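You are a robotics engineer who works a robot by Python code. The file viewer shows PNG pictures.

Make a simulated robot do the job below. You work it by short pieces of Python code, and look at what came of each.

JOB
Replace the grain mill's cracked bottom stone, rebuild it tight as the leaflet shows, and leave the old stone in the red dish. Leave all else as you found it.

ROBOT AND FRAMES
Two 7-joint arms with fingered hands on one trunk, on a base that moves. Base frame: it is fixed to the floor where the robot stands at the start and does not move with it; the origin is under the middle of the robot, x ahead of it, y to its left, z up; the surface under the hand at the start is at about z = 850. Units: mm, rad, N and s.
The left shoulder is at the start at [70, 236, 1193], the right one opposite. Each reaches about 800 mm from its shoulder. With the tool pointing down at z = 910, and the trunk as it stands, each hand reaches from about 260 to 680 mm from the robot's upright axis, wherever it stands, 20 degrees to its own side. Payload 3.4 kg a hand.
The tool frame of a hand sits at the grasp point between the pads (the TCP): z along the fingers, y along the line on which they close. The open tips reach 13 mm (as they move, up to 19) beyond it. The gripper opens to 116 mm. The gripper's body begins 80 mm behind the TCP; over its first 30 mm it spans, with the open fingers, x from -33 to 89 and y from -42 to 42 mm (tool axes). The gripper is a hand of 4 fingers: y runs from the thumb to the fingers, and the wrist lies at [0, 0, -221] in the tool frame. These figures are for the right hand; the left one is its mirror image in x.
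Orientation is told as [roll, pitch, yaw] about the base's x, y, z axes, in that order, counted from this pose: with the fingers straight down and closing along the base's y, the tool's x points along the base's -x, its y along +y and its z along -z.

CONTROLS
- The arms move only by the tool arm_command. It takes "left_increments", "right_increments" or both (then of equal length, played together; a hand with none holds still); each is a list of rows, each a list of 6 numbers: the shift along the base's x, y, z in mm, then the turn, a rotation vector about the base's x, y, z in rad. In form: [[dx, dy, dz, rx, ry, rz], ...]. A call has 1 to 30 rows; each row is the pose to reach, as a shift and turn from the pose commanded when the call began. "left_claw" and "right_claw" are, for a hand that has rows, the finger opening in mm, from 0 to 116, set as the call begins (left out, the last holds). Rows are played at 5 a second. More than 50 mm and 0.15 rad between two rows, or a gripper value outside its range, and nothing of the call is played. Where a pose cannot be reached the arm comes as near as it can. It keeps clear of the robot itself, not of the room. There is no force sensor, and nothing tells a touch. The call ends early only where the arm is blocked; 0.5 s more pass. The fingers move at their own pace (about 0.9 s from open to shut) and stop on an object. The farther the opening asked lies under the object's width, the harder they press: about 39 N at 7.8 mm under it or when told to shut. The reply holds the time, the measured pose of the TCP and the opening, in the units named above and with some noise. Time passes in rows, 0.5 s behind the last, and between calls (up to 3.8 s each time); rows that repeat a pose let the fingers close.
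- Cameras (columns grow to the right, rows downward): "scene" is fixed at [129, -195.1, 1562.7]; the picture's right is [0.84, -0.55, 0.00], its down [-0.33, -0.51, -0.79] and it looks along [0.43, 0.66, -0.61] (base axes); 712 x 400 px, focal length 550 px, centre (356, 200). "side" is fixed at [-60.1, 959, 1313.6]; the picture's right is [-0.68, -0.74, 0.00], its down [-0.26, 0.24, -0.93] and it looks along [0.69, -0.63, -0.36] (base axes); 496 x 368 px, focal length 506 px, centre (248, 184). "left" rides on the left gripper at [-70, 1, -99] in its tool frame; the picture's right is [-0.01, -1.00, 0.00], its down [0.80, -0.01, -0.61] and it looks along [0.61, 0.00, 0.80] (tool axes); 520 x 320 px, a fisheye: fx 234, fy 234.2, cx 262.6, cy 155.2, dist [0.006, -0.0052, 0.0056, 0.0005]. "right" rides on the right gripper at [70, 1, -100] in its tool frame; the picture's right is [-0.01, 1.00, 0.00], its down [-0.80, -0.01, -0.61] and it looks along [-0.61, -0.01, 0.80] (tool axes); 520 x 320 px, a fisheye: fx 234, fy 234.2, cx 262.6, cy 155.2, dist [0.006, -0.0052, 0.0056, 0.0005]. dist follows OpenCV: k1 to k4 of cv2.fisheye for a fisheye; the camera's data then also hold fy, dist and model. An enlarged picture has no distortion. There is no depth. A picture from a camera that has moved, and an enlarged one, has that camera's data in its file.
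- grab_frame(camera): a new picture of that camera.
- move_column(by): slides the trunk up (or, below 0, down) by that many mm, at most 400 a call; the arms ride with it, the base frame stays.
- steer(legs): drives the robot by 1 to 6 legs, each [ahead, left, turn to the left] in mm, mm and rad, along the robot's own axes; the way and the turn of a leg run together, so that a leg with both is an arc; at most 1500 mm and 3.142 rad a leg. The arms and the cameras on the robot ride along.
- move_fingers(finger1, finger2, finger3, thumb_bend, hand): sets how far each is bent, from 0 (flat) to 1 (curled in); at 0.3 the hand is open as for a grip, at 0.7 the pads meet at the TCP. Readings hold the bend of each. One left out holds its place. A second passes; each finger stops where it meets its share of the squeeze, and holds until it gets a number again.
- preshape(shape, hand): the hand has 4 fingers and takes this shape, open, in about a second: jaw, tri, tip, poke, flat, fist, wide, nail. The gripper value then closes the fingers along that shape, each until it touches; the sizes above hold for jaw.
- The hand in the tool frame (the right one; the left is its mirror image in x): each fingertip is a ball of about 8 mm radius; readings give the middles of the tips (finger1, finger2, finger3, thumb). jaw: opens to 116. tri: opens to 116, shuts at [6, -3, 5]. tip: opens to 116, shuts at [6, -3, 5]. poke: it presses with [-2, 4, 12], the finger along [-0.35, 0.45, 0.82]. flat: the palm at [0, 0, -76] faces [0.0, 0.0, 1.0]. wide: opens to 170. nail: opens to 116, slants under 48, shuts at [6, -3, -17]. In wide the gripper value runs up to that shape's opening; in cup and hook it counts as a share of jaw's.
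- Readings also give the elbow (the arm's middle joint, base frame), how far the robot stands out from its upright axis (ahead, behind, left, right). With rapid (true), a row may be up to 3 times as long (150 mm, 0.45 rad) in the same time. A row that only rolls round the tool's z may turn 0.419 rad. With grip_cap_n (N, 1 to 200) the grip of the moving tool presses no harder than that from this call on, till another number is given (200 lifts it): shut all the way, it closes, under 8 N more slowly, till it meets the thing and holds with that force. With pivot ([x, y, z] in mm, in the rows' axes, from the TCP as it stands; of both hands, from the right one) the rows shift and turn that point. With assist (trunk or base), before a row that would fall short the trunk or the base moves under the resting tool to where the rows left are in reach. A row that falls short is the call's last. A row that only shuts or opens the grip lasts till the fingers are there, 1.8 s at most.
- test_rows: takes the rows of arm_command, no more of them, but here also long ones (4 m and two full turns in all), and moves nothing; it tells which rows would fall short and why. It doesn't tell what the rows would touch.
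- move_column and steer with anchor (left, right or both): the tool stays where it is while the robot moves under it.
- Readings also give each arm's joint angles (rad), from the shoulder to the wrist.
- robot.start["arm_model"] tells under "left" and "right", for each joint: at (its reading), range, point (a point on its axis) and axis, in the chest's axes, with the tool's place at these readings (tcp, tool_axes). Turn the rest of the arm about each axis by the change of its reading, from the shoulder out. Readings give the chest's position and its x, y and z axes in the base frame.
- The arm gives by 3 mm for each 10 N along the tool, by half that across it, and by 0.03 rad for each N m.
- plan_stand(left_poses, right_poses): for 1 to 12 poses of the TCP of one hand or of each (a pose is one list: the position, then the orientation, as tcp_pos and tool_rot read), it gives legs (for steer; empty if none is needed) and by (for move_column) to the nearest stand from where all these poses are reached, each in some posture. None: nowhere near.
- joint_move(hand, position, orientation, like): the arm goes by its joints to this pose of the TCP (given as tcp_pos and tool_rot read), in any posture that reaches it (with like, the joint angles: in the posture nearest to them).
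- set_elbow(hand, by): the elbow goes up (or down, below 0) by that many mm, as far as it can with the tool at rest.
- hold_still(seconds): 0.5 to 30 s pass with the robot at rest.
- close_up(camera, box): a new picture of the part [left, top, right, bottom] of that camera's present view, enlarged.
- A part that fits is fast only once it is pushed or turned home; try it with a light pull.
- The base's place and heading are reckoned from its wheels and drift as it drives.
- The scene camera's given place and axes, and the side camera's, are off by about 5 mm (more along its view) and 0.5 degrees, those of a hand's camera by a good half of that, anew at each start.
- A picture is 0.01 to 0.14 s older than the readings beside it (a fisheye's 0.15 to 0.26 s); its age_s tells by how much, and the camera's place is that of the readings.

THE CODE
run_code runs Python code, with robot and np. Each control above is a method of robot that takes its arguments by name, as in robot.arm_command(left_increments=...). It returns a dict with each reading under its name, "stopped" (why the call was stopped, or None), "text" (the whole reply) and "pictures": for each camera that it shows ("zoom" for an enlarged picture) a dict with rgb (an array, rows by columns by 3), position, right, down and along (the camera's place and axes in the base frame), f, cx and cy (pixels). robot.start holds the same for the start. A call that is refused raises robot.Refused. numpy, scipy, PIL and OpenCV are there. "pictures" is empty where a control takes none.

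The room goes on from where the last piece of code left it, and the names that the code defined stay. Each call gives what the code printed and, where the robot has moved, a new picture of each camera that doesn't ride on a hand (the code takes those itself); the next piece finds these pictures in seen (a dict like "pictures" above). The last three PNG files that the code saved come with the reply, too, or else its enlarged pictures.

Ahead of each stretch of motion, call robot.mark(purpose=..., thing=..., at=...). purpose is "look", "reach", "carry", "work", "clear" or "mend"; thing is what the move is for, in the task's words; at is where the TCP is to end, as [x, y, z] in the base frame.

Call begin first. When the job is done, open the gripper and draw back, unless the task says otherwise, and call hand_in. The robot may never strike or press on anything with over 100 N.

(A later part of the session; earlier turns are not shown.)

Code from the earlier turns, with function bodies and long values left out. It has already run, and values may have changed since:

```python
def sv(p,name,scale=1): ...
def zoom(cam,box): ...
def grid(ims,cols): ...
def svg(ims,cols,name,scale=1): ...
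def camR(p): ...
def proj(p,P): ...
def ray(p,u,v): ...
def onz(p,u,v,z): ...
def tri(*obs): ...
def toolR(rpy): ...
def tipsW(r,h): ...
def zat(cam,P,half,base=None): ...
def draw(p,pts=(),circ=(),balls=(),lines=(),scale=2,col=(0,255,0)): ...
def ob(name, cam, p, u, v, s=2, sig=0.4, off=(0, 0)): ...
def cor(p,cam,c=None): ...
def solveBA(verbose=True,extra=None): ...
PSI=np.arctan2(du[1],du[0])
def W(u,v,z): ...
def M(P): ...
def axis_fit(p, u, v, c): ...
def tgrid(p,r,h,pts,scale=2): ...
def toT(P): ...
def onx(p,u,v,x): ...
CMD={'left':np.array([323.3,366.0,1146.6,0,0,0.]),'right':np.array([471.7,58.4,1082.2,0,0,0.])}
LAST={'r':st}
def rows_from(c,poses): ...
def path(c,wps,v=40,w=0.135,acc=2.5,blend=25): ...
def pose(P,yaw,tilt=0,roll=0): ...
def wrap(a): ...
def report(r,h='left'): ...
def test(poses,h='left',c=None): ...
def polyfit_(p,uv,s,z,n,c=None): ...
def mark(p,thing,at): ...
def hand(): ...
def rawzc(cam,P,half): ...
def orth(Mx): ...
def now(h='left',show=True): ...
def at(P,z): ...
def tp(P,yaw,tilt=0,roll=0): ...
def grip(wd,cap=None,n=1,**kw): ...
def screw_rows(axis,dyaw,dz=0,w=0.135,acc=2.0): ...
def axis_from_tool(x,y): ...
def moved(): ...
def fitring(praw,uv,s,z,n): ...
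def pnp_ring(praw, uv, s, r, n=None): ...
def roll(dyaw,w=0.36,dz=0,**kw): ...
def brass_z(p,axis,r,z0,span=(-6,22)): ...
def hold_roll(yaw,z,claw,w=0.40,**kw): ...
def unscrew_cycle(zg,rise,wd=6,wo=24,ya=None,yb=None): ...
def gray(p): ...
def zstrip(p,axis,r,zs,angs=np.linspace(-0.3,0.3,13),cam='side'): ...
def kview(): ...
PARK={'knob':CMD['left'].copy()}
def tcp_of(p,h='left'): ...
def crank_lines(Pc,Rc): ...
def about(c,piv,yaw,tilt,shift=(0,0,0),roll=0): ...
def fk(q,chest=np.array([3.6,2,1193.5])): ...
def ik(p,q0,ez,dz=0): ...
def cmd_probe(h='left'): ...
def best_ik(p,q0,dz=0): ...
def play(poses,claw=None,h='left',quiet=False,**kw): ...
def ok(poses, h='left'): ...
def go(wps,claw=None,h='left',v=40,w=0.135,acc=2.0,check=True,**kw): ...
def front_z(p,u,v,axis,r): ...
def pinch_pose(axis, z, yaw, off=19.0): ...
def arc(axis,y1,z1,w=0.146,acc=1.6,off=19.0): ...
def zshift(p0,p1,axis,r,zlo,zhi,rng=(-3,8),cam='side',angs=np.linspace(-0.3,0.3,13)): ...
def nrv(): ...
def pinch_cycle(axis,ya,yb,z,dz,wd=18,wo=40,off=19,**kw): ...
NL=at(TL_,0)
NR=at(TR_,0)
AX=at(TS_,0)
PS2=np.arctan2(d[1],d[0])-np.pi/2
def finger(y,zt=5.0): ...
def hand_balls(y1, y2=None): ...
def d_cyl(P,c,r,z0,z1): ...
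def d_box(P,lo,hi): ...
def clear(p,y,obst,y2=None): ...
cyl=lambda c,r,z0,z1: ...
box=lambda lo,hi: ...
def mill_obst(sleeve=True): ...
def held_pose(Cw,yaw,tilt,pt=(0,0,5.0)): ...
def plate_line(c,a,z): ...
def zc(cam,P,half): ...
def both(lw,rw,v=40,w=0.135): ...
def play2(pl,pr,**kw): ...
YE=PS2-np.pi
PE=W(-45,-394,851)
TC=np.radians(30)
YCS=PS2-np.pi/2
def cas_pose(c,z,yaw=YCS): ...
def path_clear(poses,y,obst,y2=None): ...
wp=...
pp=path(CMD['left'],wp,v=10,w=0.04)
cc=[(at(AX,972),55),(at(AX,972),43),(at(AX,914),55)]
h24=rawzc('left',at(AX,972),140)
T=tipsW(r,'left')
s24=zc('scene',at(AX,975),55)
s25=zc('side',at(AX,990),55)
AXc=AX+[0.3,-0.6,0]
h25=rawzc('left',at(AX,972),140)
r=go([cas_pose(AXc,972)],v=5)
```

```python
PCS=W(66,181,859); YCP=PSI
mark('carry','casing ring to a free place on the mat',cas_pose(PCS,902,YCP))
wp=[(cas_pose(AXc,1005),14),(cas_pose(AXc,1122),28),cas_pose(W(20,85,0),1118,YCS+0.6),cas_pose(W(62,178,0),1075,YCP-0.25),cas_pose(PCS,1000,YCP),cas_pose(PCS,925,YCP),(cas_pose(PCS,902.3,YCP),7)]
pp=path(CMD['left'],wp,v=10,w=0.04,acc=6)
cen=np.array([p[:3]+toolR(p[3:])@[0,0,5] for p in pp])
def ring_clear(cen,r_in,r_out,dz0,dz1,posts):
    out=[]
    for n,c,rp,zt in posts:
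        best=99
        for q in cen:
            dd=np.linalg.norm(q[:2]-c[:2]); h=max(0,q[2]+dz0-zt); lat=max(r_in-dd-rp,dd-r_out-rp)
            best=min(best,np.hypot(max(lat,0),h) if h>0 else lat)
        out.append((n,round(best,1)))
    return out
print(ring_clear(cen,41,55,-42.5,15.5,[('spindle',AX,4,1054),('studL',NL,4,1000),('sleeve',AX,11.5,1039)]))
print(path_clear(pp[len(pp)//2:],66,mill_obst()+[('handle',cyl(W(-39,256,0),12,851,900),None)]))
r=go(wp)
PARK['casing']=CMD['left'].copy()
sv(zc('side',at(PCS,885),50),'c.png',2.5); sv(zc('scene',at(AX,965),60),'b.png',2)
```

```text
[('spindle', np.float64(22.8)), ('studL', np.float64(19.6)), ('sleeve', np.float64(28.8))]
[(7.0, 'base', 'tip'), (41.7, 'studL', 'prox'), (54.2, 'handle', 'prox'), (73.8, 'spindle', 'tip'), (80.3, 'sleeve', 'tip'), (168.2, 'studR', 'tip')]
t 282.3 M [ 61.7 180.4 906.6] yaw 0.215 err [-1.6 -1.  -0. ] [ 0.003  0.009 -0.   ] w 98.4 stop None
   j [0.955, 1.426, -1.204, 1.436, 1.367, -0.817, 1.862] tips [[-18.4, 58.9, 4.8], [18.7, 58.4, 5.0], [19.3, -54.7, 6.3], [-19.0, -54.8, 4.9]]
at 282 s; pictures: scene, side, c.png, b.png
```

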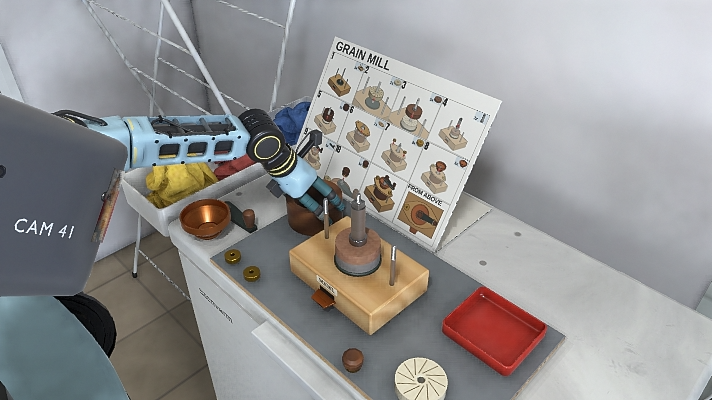

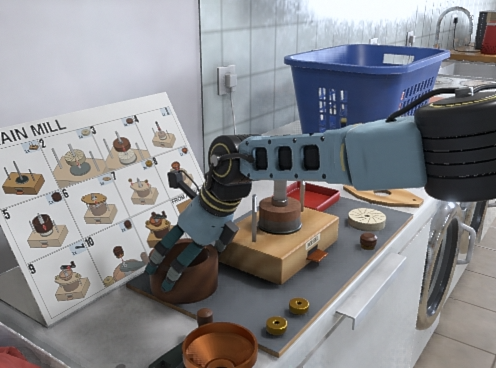

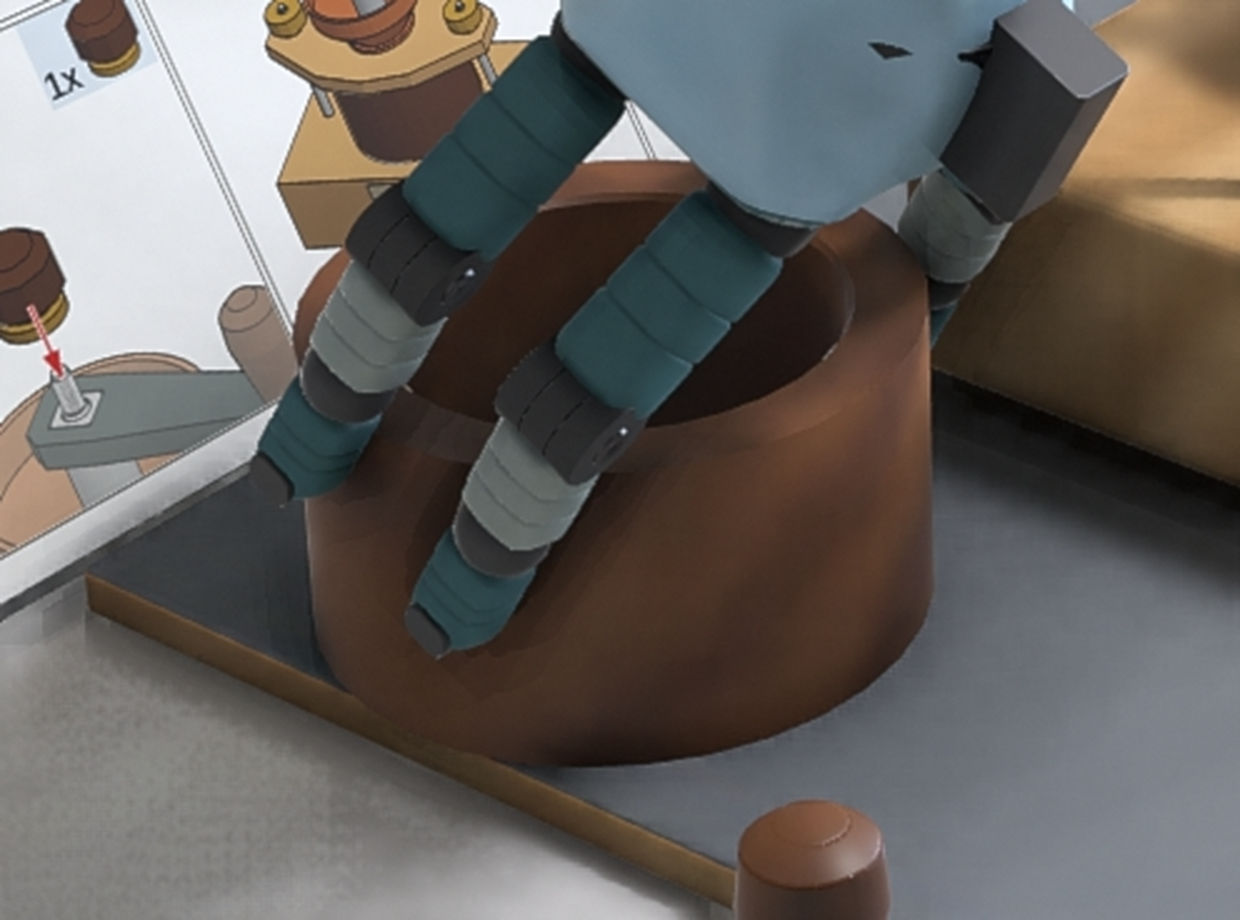

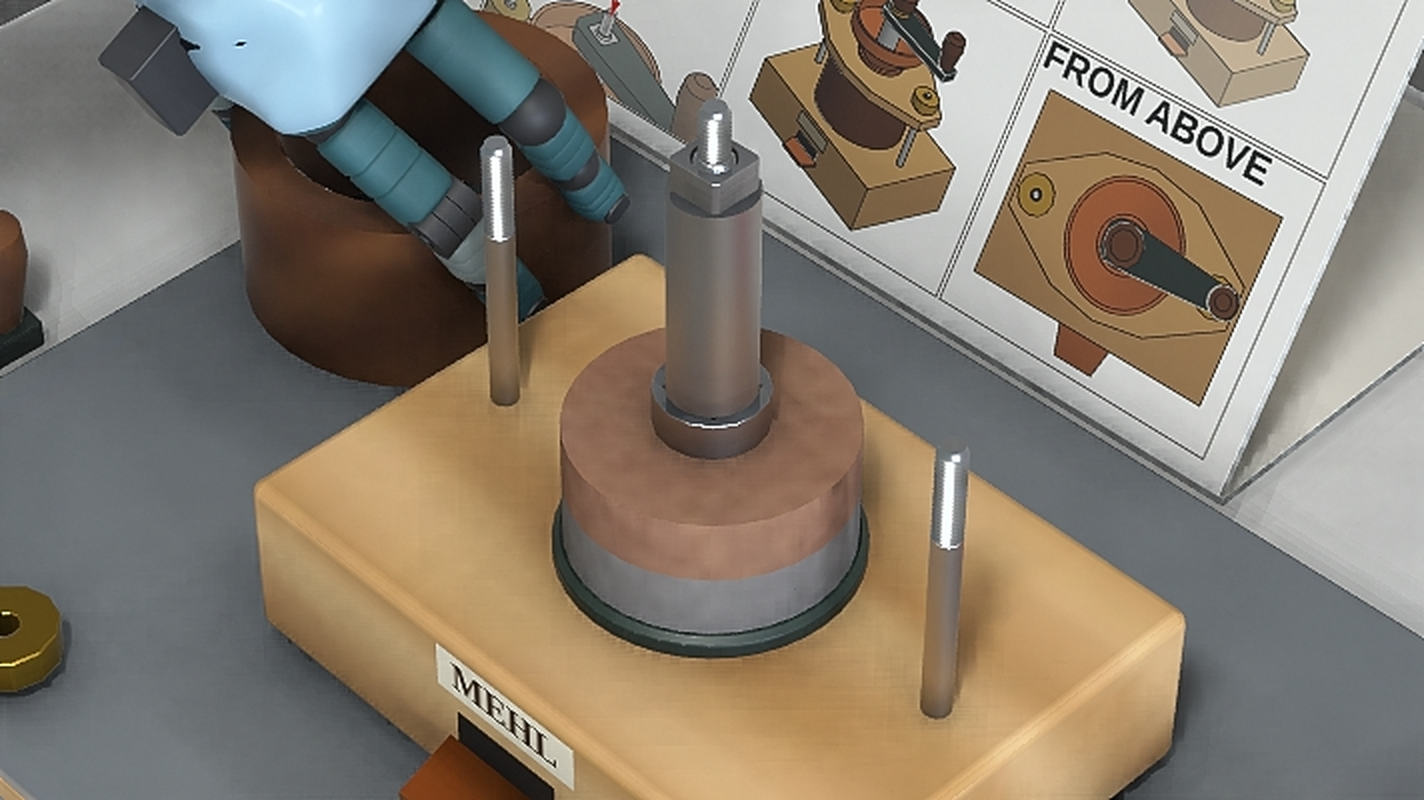

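```python
sb=zc('scene',at(AX,965),60)
print('runner r,z top',axis_fit(sb,560/2,425/2,AX),axis_fit(sb,864/2,425/2,AX),'front edges',[front_z(sb,712/2,v/2,AX,37.5) for v in (526,580,634)],'seat',axis_fit(sb,552/2,540/2,AX),front_z(sb,712/2,657/2,AX,41),'flange',axis_fit(sb,652/2,390/2,AX),front_z(sb,712/2,458/2,AX,15),front_z(sb,712/2,427/2,AX,15))
mark('clear','let go of the casing ring',cas_pose(PCS,975,YCP))
c=CMD['left'].copy()
play([c]+path(c,[cas_pose(PCS,940,YCP),cas_pose(W(55,175,0),985,YCP)],v=28),claw=116,quiet=True)
AXc=AX+[0.5,0.3,0]
wp=[pose(W(5,100,1075),PS2,0.2),pinch_pose(AXc+[0,8,0],1085,PS2),pinch_pose(AXc,1060,PS2),(pinch_pose(AXc,1025.5,PS2),14)]
pp=path(CMD['left'],wp,v=10,w=0.04,acc=6)
print(path_clear(pp,32,mill_obst()+[('casing',cyl(PCS,55,859,917),None)]),path_clear(pp[:len(pp)//2],66,mill_obst()+[('casing',cyl(PCS,55,859,917),None)]))
mark('reach','drive sleeve',pinch_pose(AXc,1025.5,PS2))
r=go(wp,claw=44); now()
T=tipsW(r,'left'); print([M(t).round(1) for t in T])
h26=rawzc('left',at(AX,1020),90); sv({'rgb':draw(cor(h26,'left'),pts=[at(AX,1053.8)],scale=2)},'a.png')
sv({'rgb':draw(zc('scene',at(AX,1010),40),balls=[(t,8) for t in T],scale=2)},'b.png')
sv({'rgb':draw(zc('side',at(AX,1000),45),balls=[(t,8) for t in T],scale=2.5)},'c.png')
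```

```text
runner r,z top (37.4, 957.2) (37.2, 958.3) front edges [957.4, 939.6, 921.3] seat (40.1, 918.7) 916.9 flange (14.8, 967.4) 958.6 968.7
[(11.6, 'sleeve', 'tip'), (15.0, 'spindle', 'tip'), (26.1, 'studL', 'tip'), (38.4, 'studR', 'tip'), (51.1, 'casing', 'tip'), (67.2, 'base', 'tip')] [(10.2, 'studL', 'tip'), (17.3, 'spindle', 'tip'), (23.4, 'sleeve', 'tip'), (52.0, 'casing', 'tip'), (54.6, 'base', 'tip'), (109.6, 'studR', 'tip')]
t 287.3 M [ -21.7   -2.1 1025. ] yaw 0.196 err [-0.7 -1.8 -0.5] [0.002 0.007 0.003] w 44.1 stop None
   j [1.241, 1.101, -1.025, 1.637, 1.436, -1.833, 2.248] tips [[-19.4, 30.4, 4.5], [19.3, 30.7, 4.4], [19.1, -29.8, 5.1], [-19.0, -30.1, 5.5]]
now M [ -23.4   -3.9 1025.1] err [-2.  -3.9 -0.4] [0.002 0.006 0.003]
[array([  -1.8,   28. , 1020.5]), array([ -40.5,   28.9, 1020.8]), array([ -41.3,  -31.6, 1019.9]), array([  -3.2,  -32.5, 1019.3])]
at 287 s; pictures: scene, side, a.png, b.png, c.png
```

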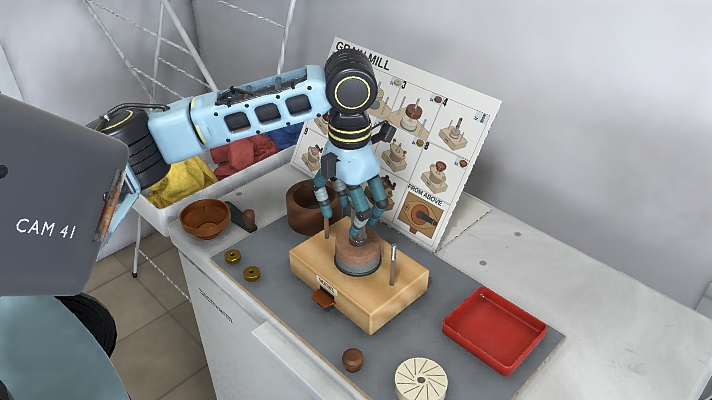

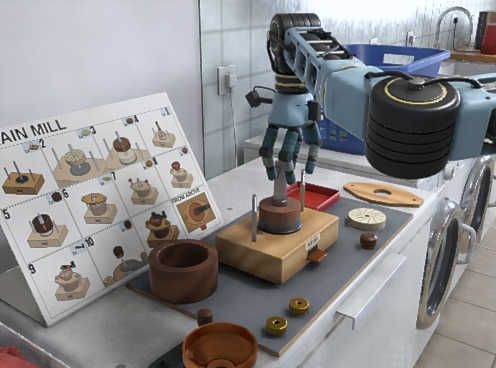

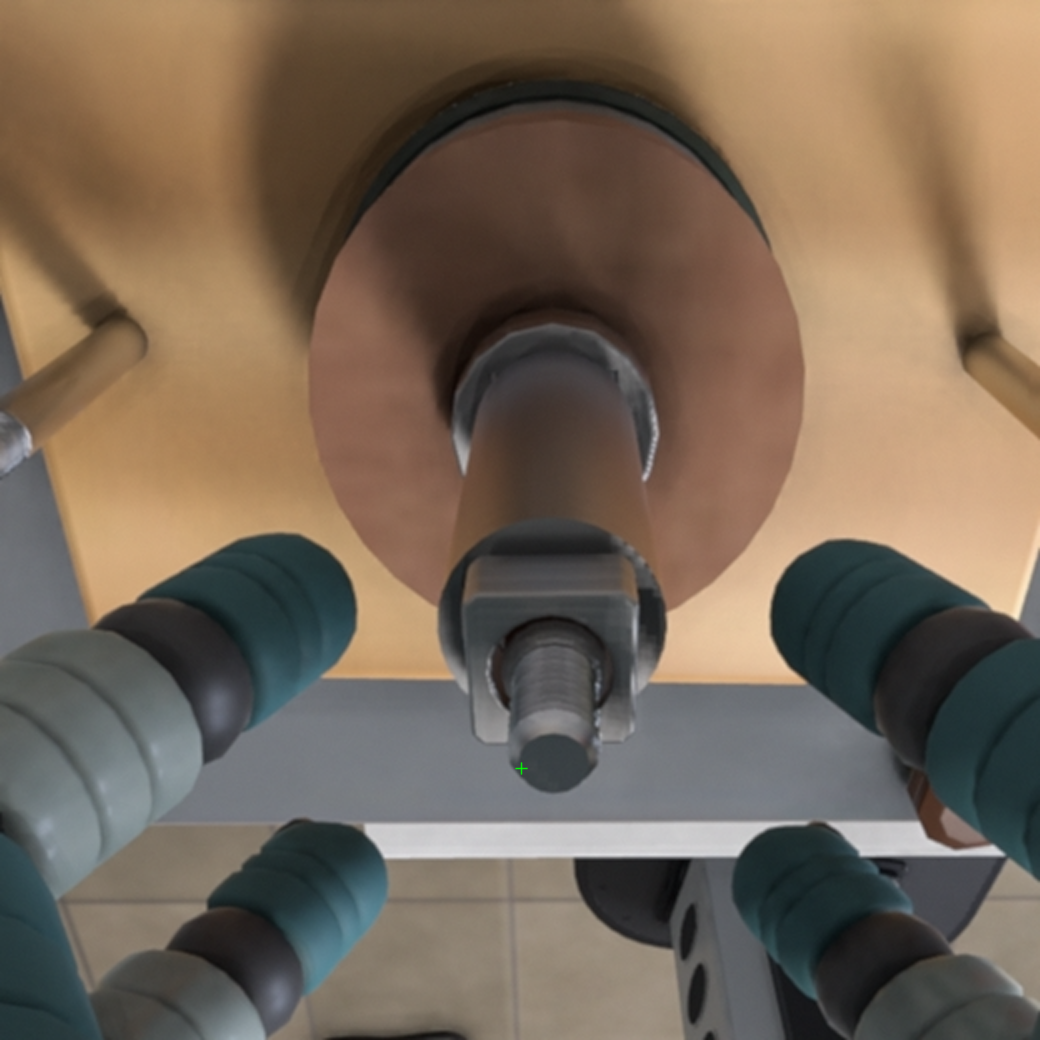

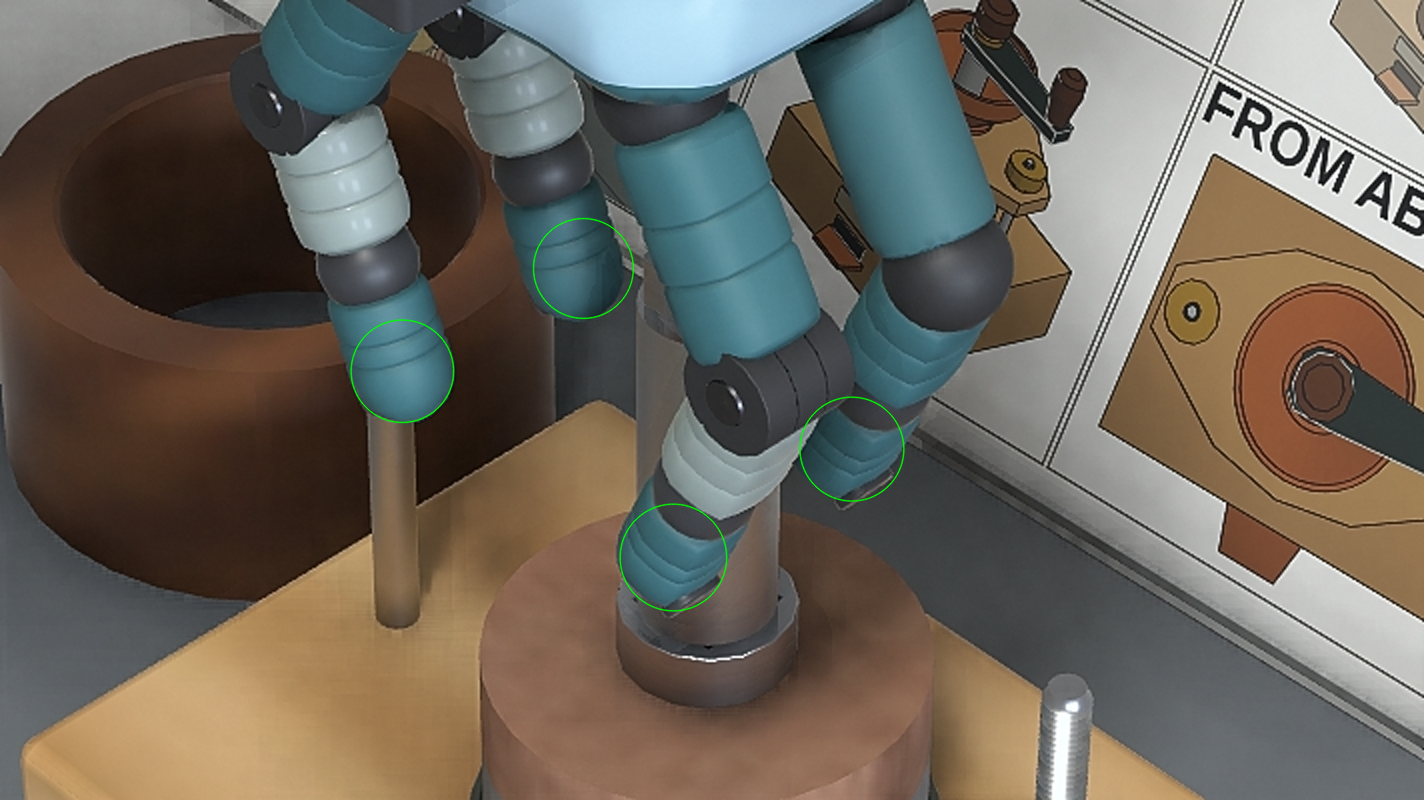

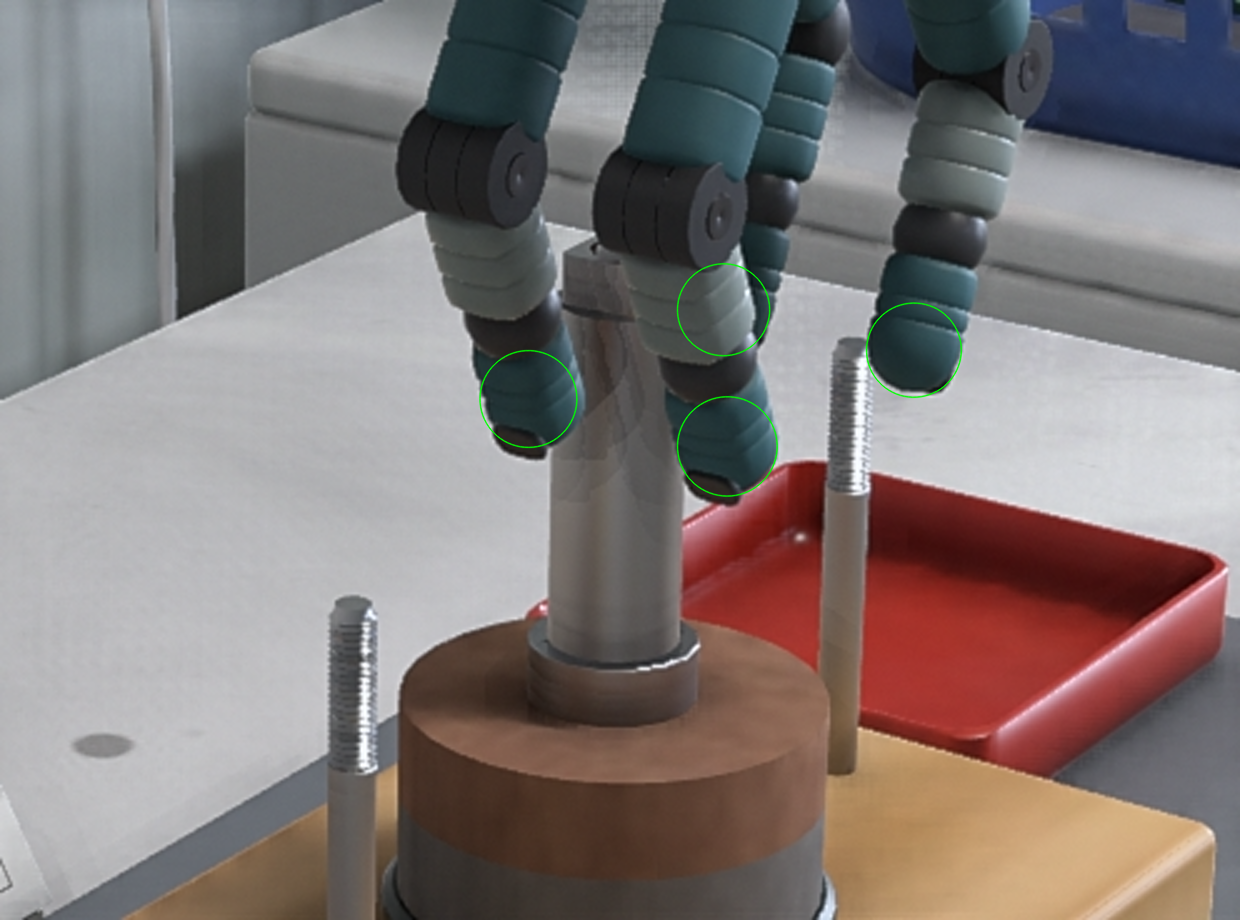

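```python
import inspect
a=robot.grab_frame(camera='scene')['pictures']['scene']; b=robot.grab_frame(camera='side')['pictures']['side']; h=hand()
sv(a,'a.png',2); sv(b,'b.png',2); sv(h,'c.png',2)
```

```text
at 287 s; pictures: a.png, b.png, c.png
```

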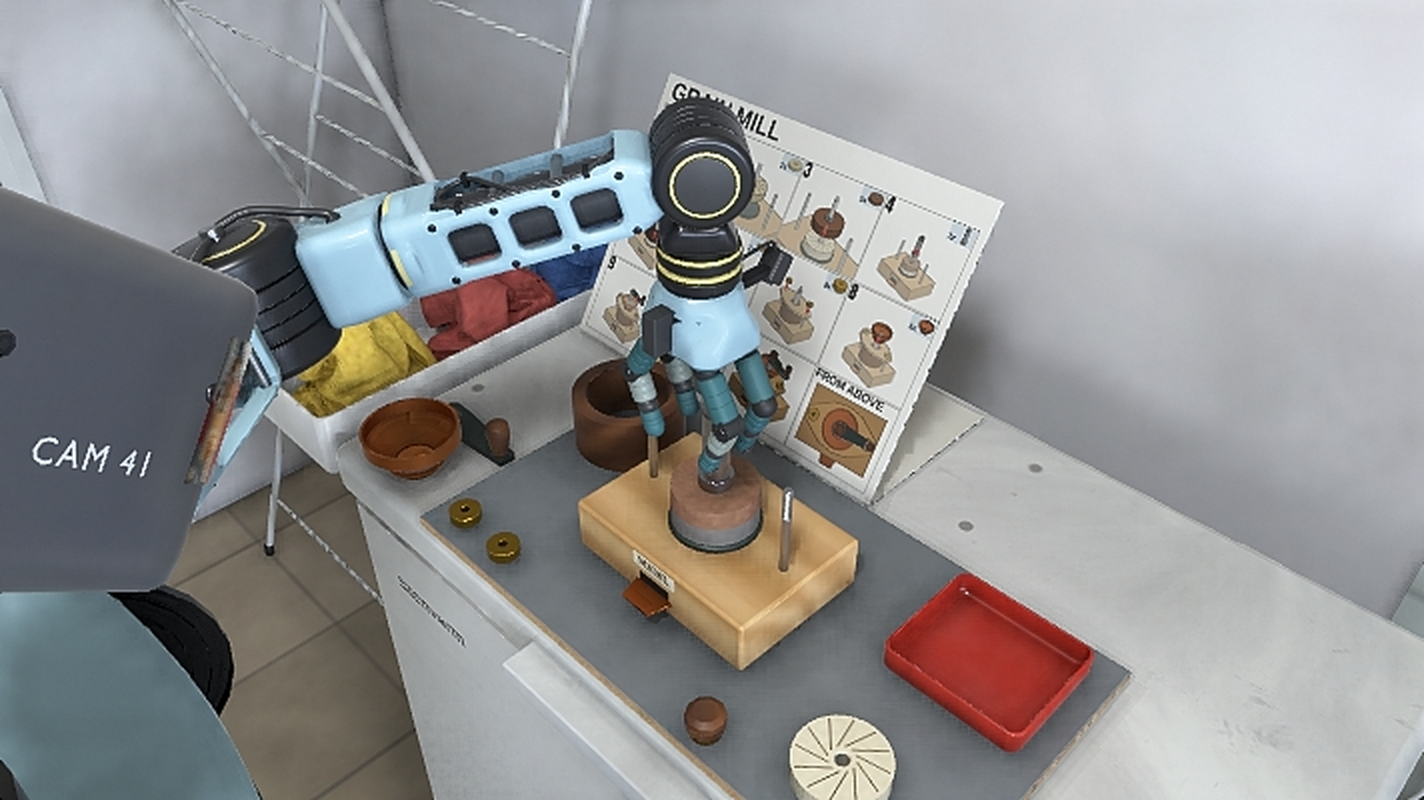

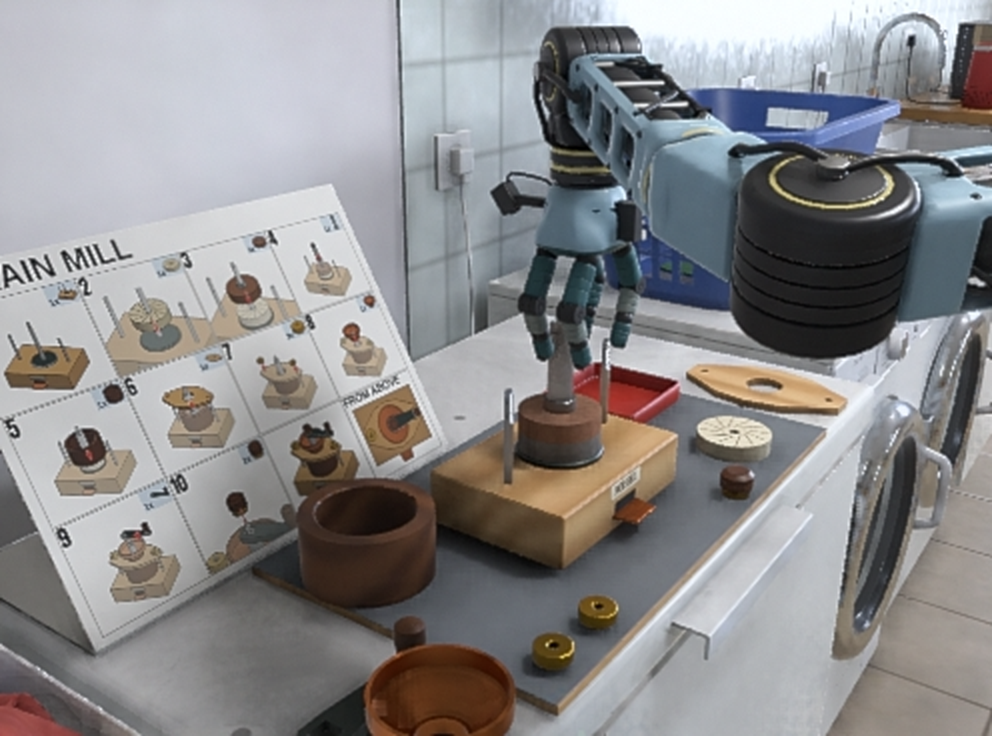

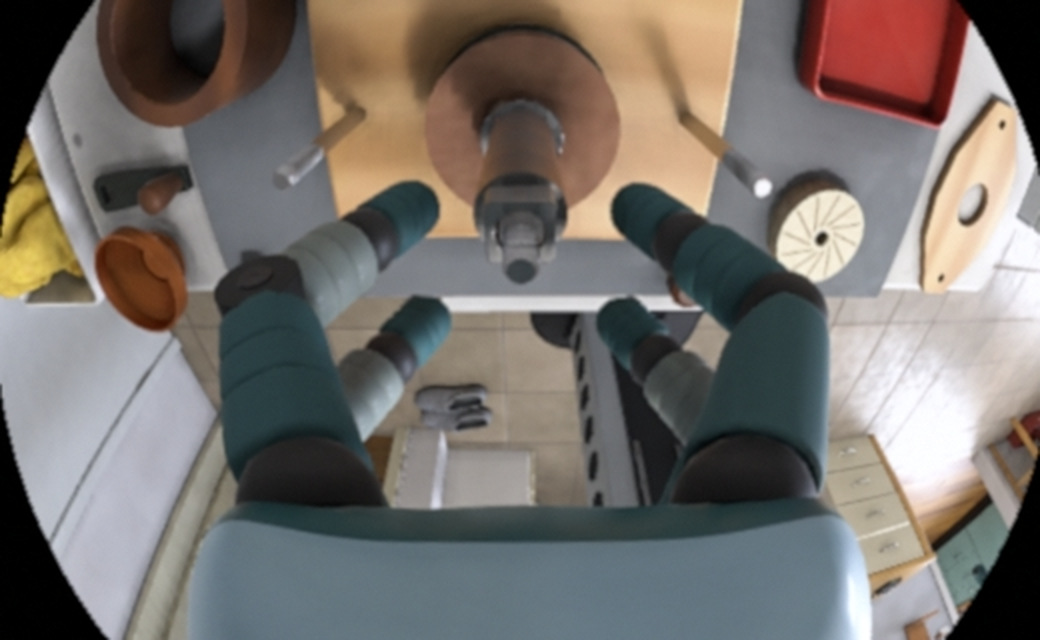

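```python
SLV0=[zc('side',at(AX,1000),62),zc('scene',at(AX,965),55)]
mark('reach','drive sleeve',CMD['left'])
r=grip(0,20)
SLV_GRIP=CMD['left'].copy()
c=CMD['left'].copy(); c[2]+=22
mark('carry','drive sleeve',W(-122-19,78,927))
r=go([(c,9)])
SLV1=[zc('side',at(AX,1000),62),zc('scene',at(AX,965),55)]
svg([SLV0[0]['rgb'],SLV1[0]['rgb']],2,'a.png'); svg([SLV0[1]['rgb'],SLV1[1]['rgb']],2,'b.png'); sv(hand(),'c.png',2)
```

```text
t 289.2 M [ -21.7   -2.1 1025. ] yaw 0.196 err [-0.7 -1.8 -0.5] [-0.     0.006  0.003] w 15.1 stop None
   j [1.241, 1.101, -1.025, 1.637, 1.436, -1.831, 2.248] tips [[-20.0, 19.8, 4.2], [18.7, 6.7, 4.4], [18.5, -8.0, 5.1], [-18.9, -19.4, 4.1]]
t 290.7 M [ -21.8   -2.2 1046.1] yaw 0.196 err [-0.8 -1.9 -1.4] [ 0.003  0.007 -0.   ] w 13.3 stop None
   j [1.278, 1.089, -1.005, 1.623, 1.449, -1.887, 2.246] tips [[-18.3, 16.2, 4.2], [19.2, 5.2, 3.5], [18.9, -4.5, 3.8], [-17.6, -14.6, 2.7]]
at 291 s; pictures: scene, side, a.png, b.png, c.png
```

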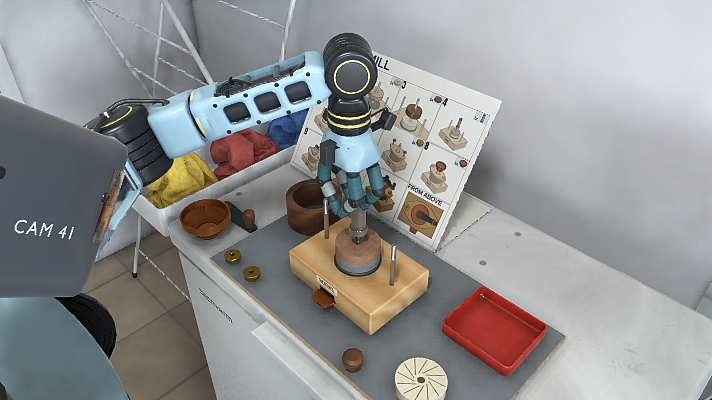

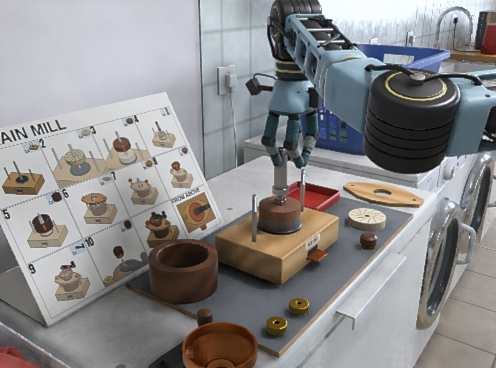

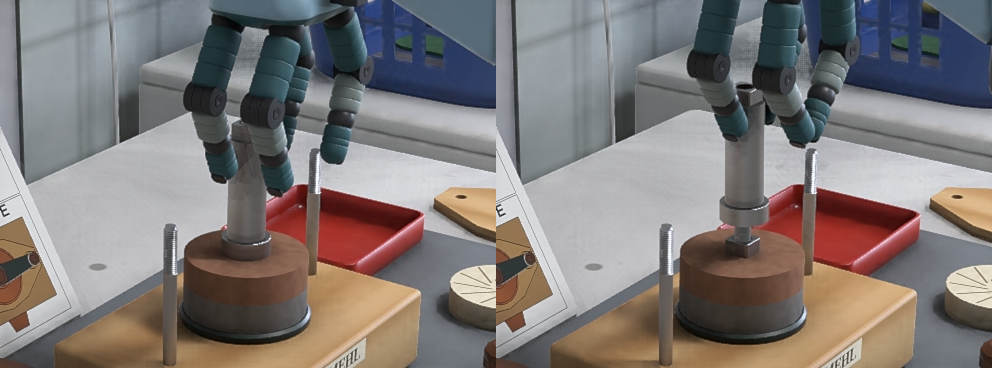

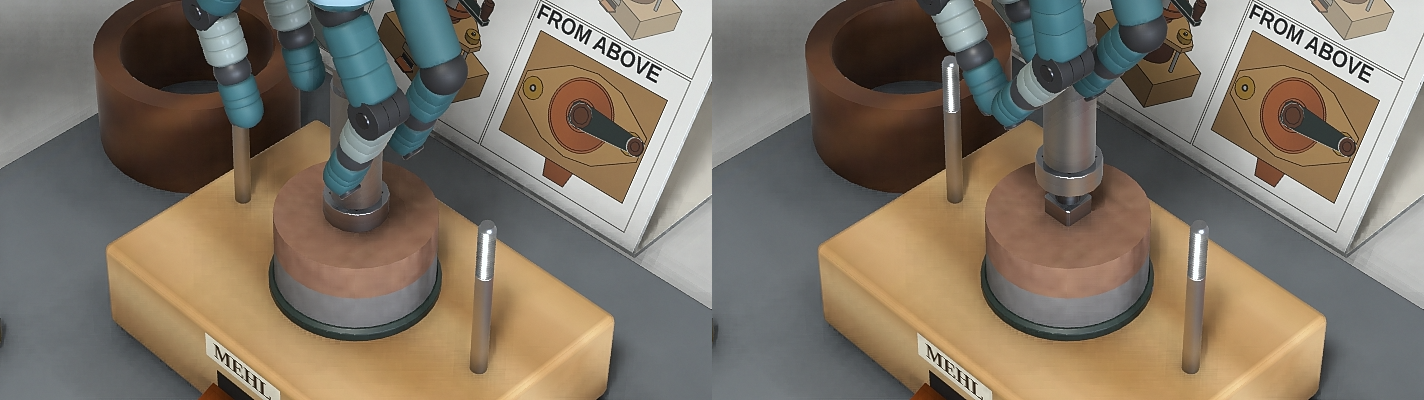

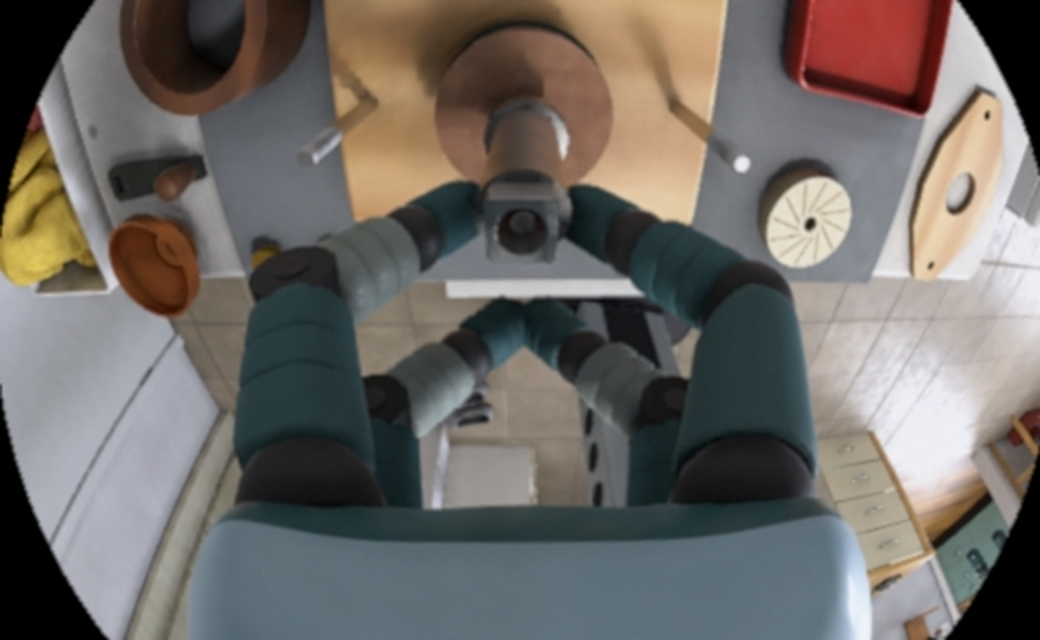

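```python
PSL=W(-122,78)
up=SLV_GRIP.copy(); up[2]=1142
w1=pinch_pose(W(-60,25),1138,PS2)
w2=pinch_pose(PSL,1010,PS2)
w3=pinch_pose(PSL,931,PS2)
mark('carry','drive sleeve',w3)
pp=path(CMD['left'],[(up,24),(w1,35),(w2,40),(w3,25)],40,0.135,2.0)
for p in pp: print(M(p[:3]+19*np.array([np.cos(p[5]),np.sin(p[5]),0])).round(1))
print(ok(pp))
```

```text
Traceback (most recent call last):
  File "code83", line 1, in <module>
    PSL=W(-122,78)
TypeError: W() missing 1 required positional argument: 'z'
at 291 s; pictures: none, as the robot has not moved
```

```python
PSL=W(-122,78,0)
up=SLV_GRIP.copy(); up[2]=1144
w1=pinch_pose(W(-60,25,0),1138,PS2)
w2=pinch_pose(PSL,1010,PS2)
w3=pinch_pose(PSL,931,PS2)
pp=path(CMD['left'],[(up,24),(w1,35),(w2,40),(w3,25)],40,0.135,2.0)
for p in pp: print(M(p[:3]+19*np.array([np.cos(p[5]),np.sin(p[5]),0])).round(1))
print(ok(pp))
```

```text
[  -1.7   -0.8 1053.3]
[  -1.7   -0.8 1070.8]
[  -1.7   -0.8 1094.5]
[  -1.7   -0.8 1118.2]
[  -8.4    2.1 1136.3]
[ -30.6   12.  1140.9]
[ -57.6   25.9 1129.2]
[ -77.2   39.7 1102.5]
[ -93.4   53.5 1069.1]
[-109.3   67.2 1035.8]
[-119.6   75.9 1005.6]
[-122.    78.   979.6]
[-122.    78.   954.9]
[-122.    78.   936.8]
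[-122.   78.  931.]
True
at 291 s; pictures: scene, side
```

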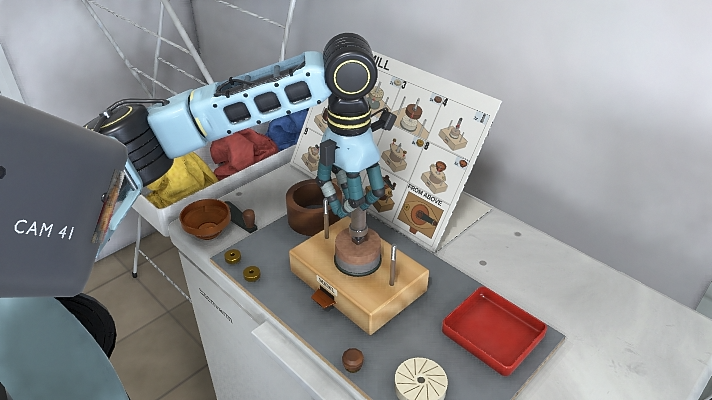

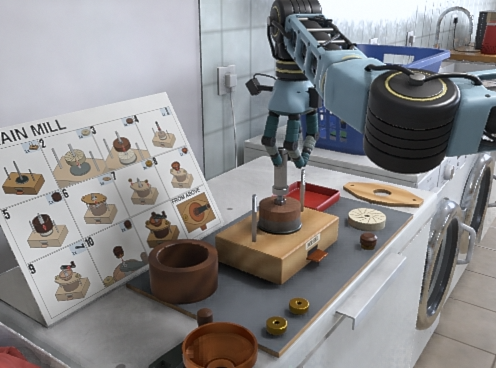

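```python
up[2]=1152; w1=pinch_pose(W(-60,25,0),1142,PS2)
mark('carry','drive sleeve',w3)
r=go([(up,24),(w1,35),(w2,40),(w3,25)])
a=zc('side',at(PSL,900),60); b=zc('scene',at(PSL,890),60)
svg([draw(a,circ=[(at(PSL,859),15),(at(PSL,863),15)],scale=1),draw(b,circ=[(at(PSL,859),15)],scale=1)],2,'a.png'); sv(hand(),'c.png',2)
now()
```

```text
t 294.4 M [-143.8   79.8  931.5] yaw 0.196 err [-3.1  0.8  0.5] [0.001 0.006 0.002] w 0.1 stop None
   j [1.264, 1.682, -1.452, 2.105, 1.506, -1.398, 2.199] tips [[-19.3, 4.3, 3.7], [18.6, 4.7, 5.0], [19.2, -5.3, 4.9], [-18.2, -5.0, 2.8]]
now M [-144.5   80.2  931.1] err [-3.8  1.1  0.1] [0.003 0.009 0.001]
at 294 s; pictures: scene, side, a.png, c.png
```

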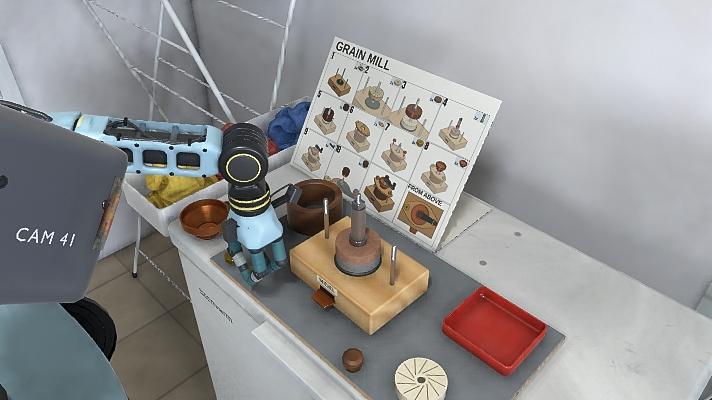

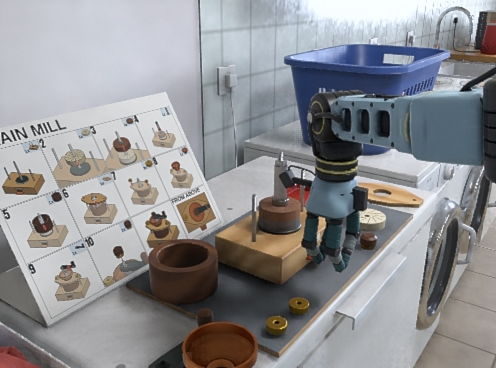

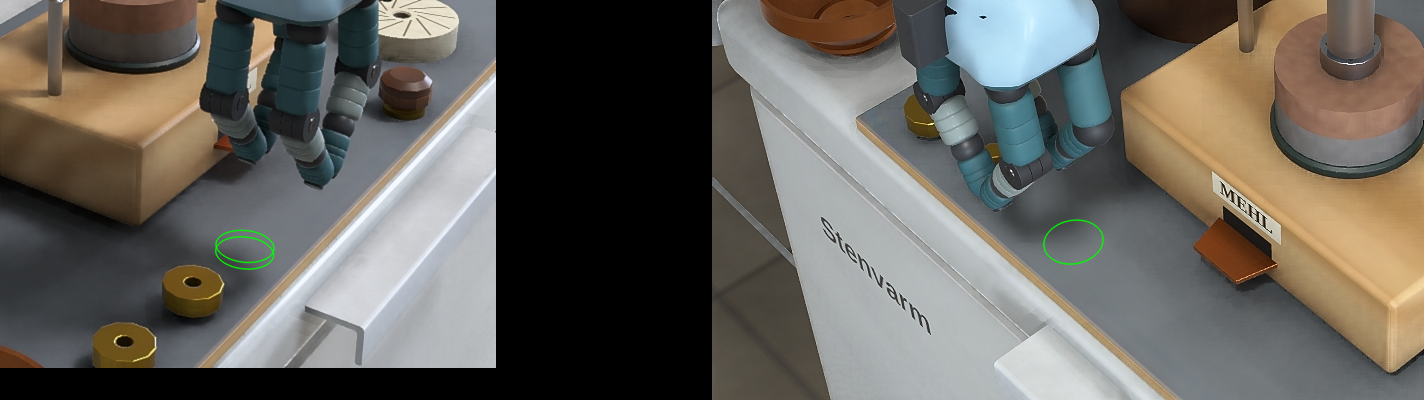

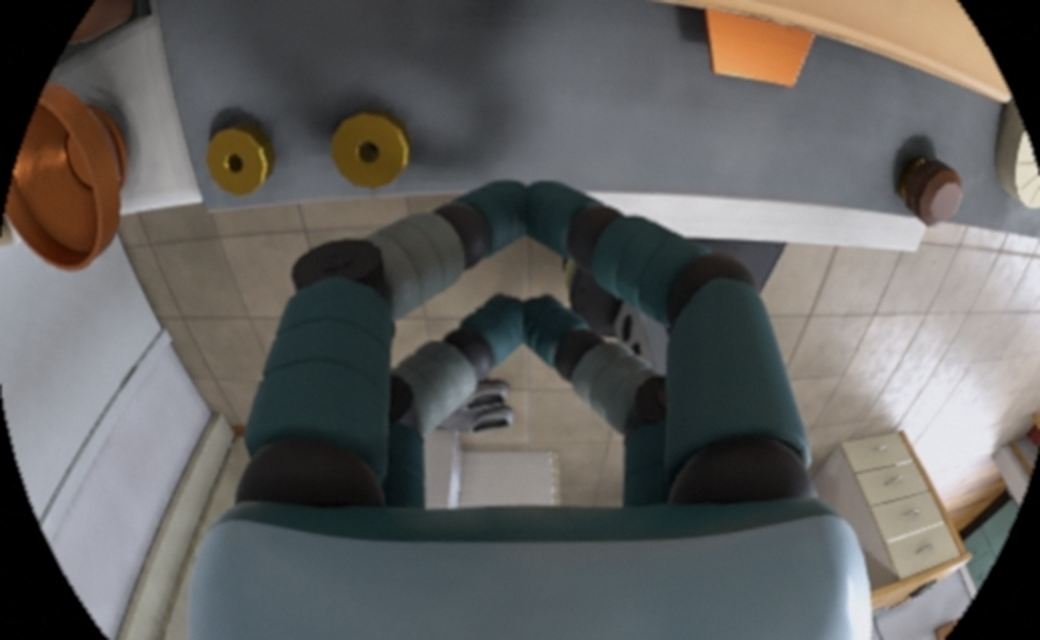

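```python
SLV2=[zc('side',at(AX,1000),62),zc('scene',at(AX,995),70)]
moved()
a=draw(SLV2[0],pts=[at(AX,1053.8),at(NL,1000.1),at(NR,1000.1)],scale=2); b=draw(SLV2[1],pts=[at(AX,1053.8),at(NL,1000.1),at(NR,1000.1)],scale=2)
sv({'rgb':a},'a.png'); sv({'rgb':b},'b.png')
print(LAST['r']['text'])
```

```text
base shift px (0.5 mm each) [(-12, -12, 0.08), (-3, 3, 0.85), (-12, 11, 0.37)]
clock: 294.4
left_tcp_pos: [351.8, 413.4, 931.5]
left_tool_rot: [0.002, 0.006, 0.198]
left_gripper_width: 0.1
left_shape: jaw
left_bend: [0.72, 0.71, 0.71, 0.73]
left_fingertips: [[-19.3, 4.3, 3.7], [18.6, 4.7, 5.0], [19.2, -5.3, 4.9], [-18.2, -5.0, 2.8]]
left_joint angles: [1.264, 1.682, -1.452, 2.105, 1.506, -1.398, 2.199]
left_elbow: [68.5, 511.4, 1207.6]
right_tcp_pos: [298.9, -234.6, 1086.9]
right_tool_rot: [-0.001, 0.001, 0.0]
right_gripper_width: 115.9
right_shape: jaw
right_bend: [0.3, 0.3, 0.3, 0.3]
right_fingertips: [[18.6, 66.4, 4.4], [-18.6, 65.7, 4.7], [-18.8, -65.4, 4.5], [19.3, -66.0, 5.6]]
right_joint angles: [1.787, 1.332, -1.358, 2.454, -1.204, 1.794, 2.74]
right_elbow: [159.8, -494.2, 1226.9]
left joints allow a turn about the tool's z of: [5.061, -0.698]
trunk travel left (down, up): [-715.0, 225.0]
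robot x, y, heading: [1.0, -2.0, -0.001]
stands out: [448.0, 263.0, 573.0, 558.0]
chest position: [1.7, 0.8, 1204.7]
chest axes: [[1.0, 0.0, -0.0015], [0.0, 1.0, -0.0004], [0.0015, 0.0004, 1.0]]
at 294 s; pictures: a.png, b.png
```

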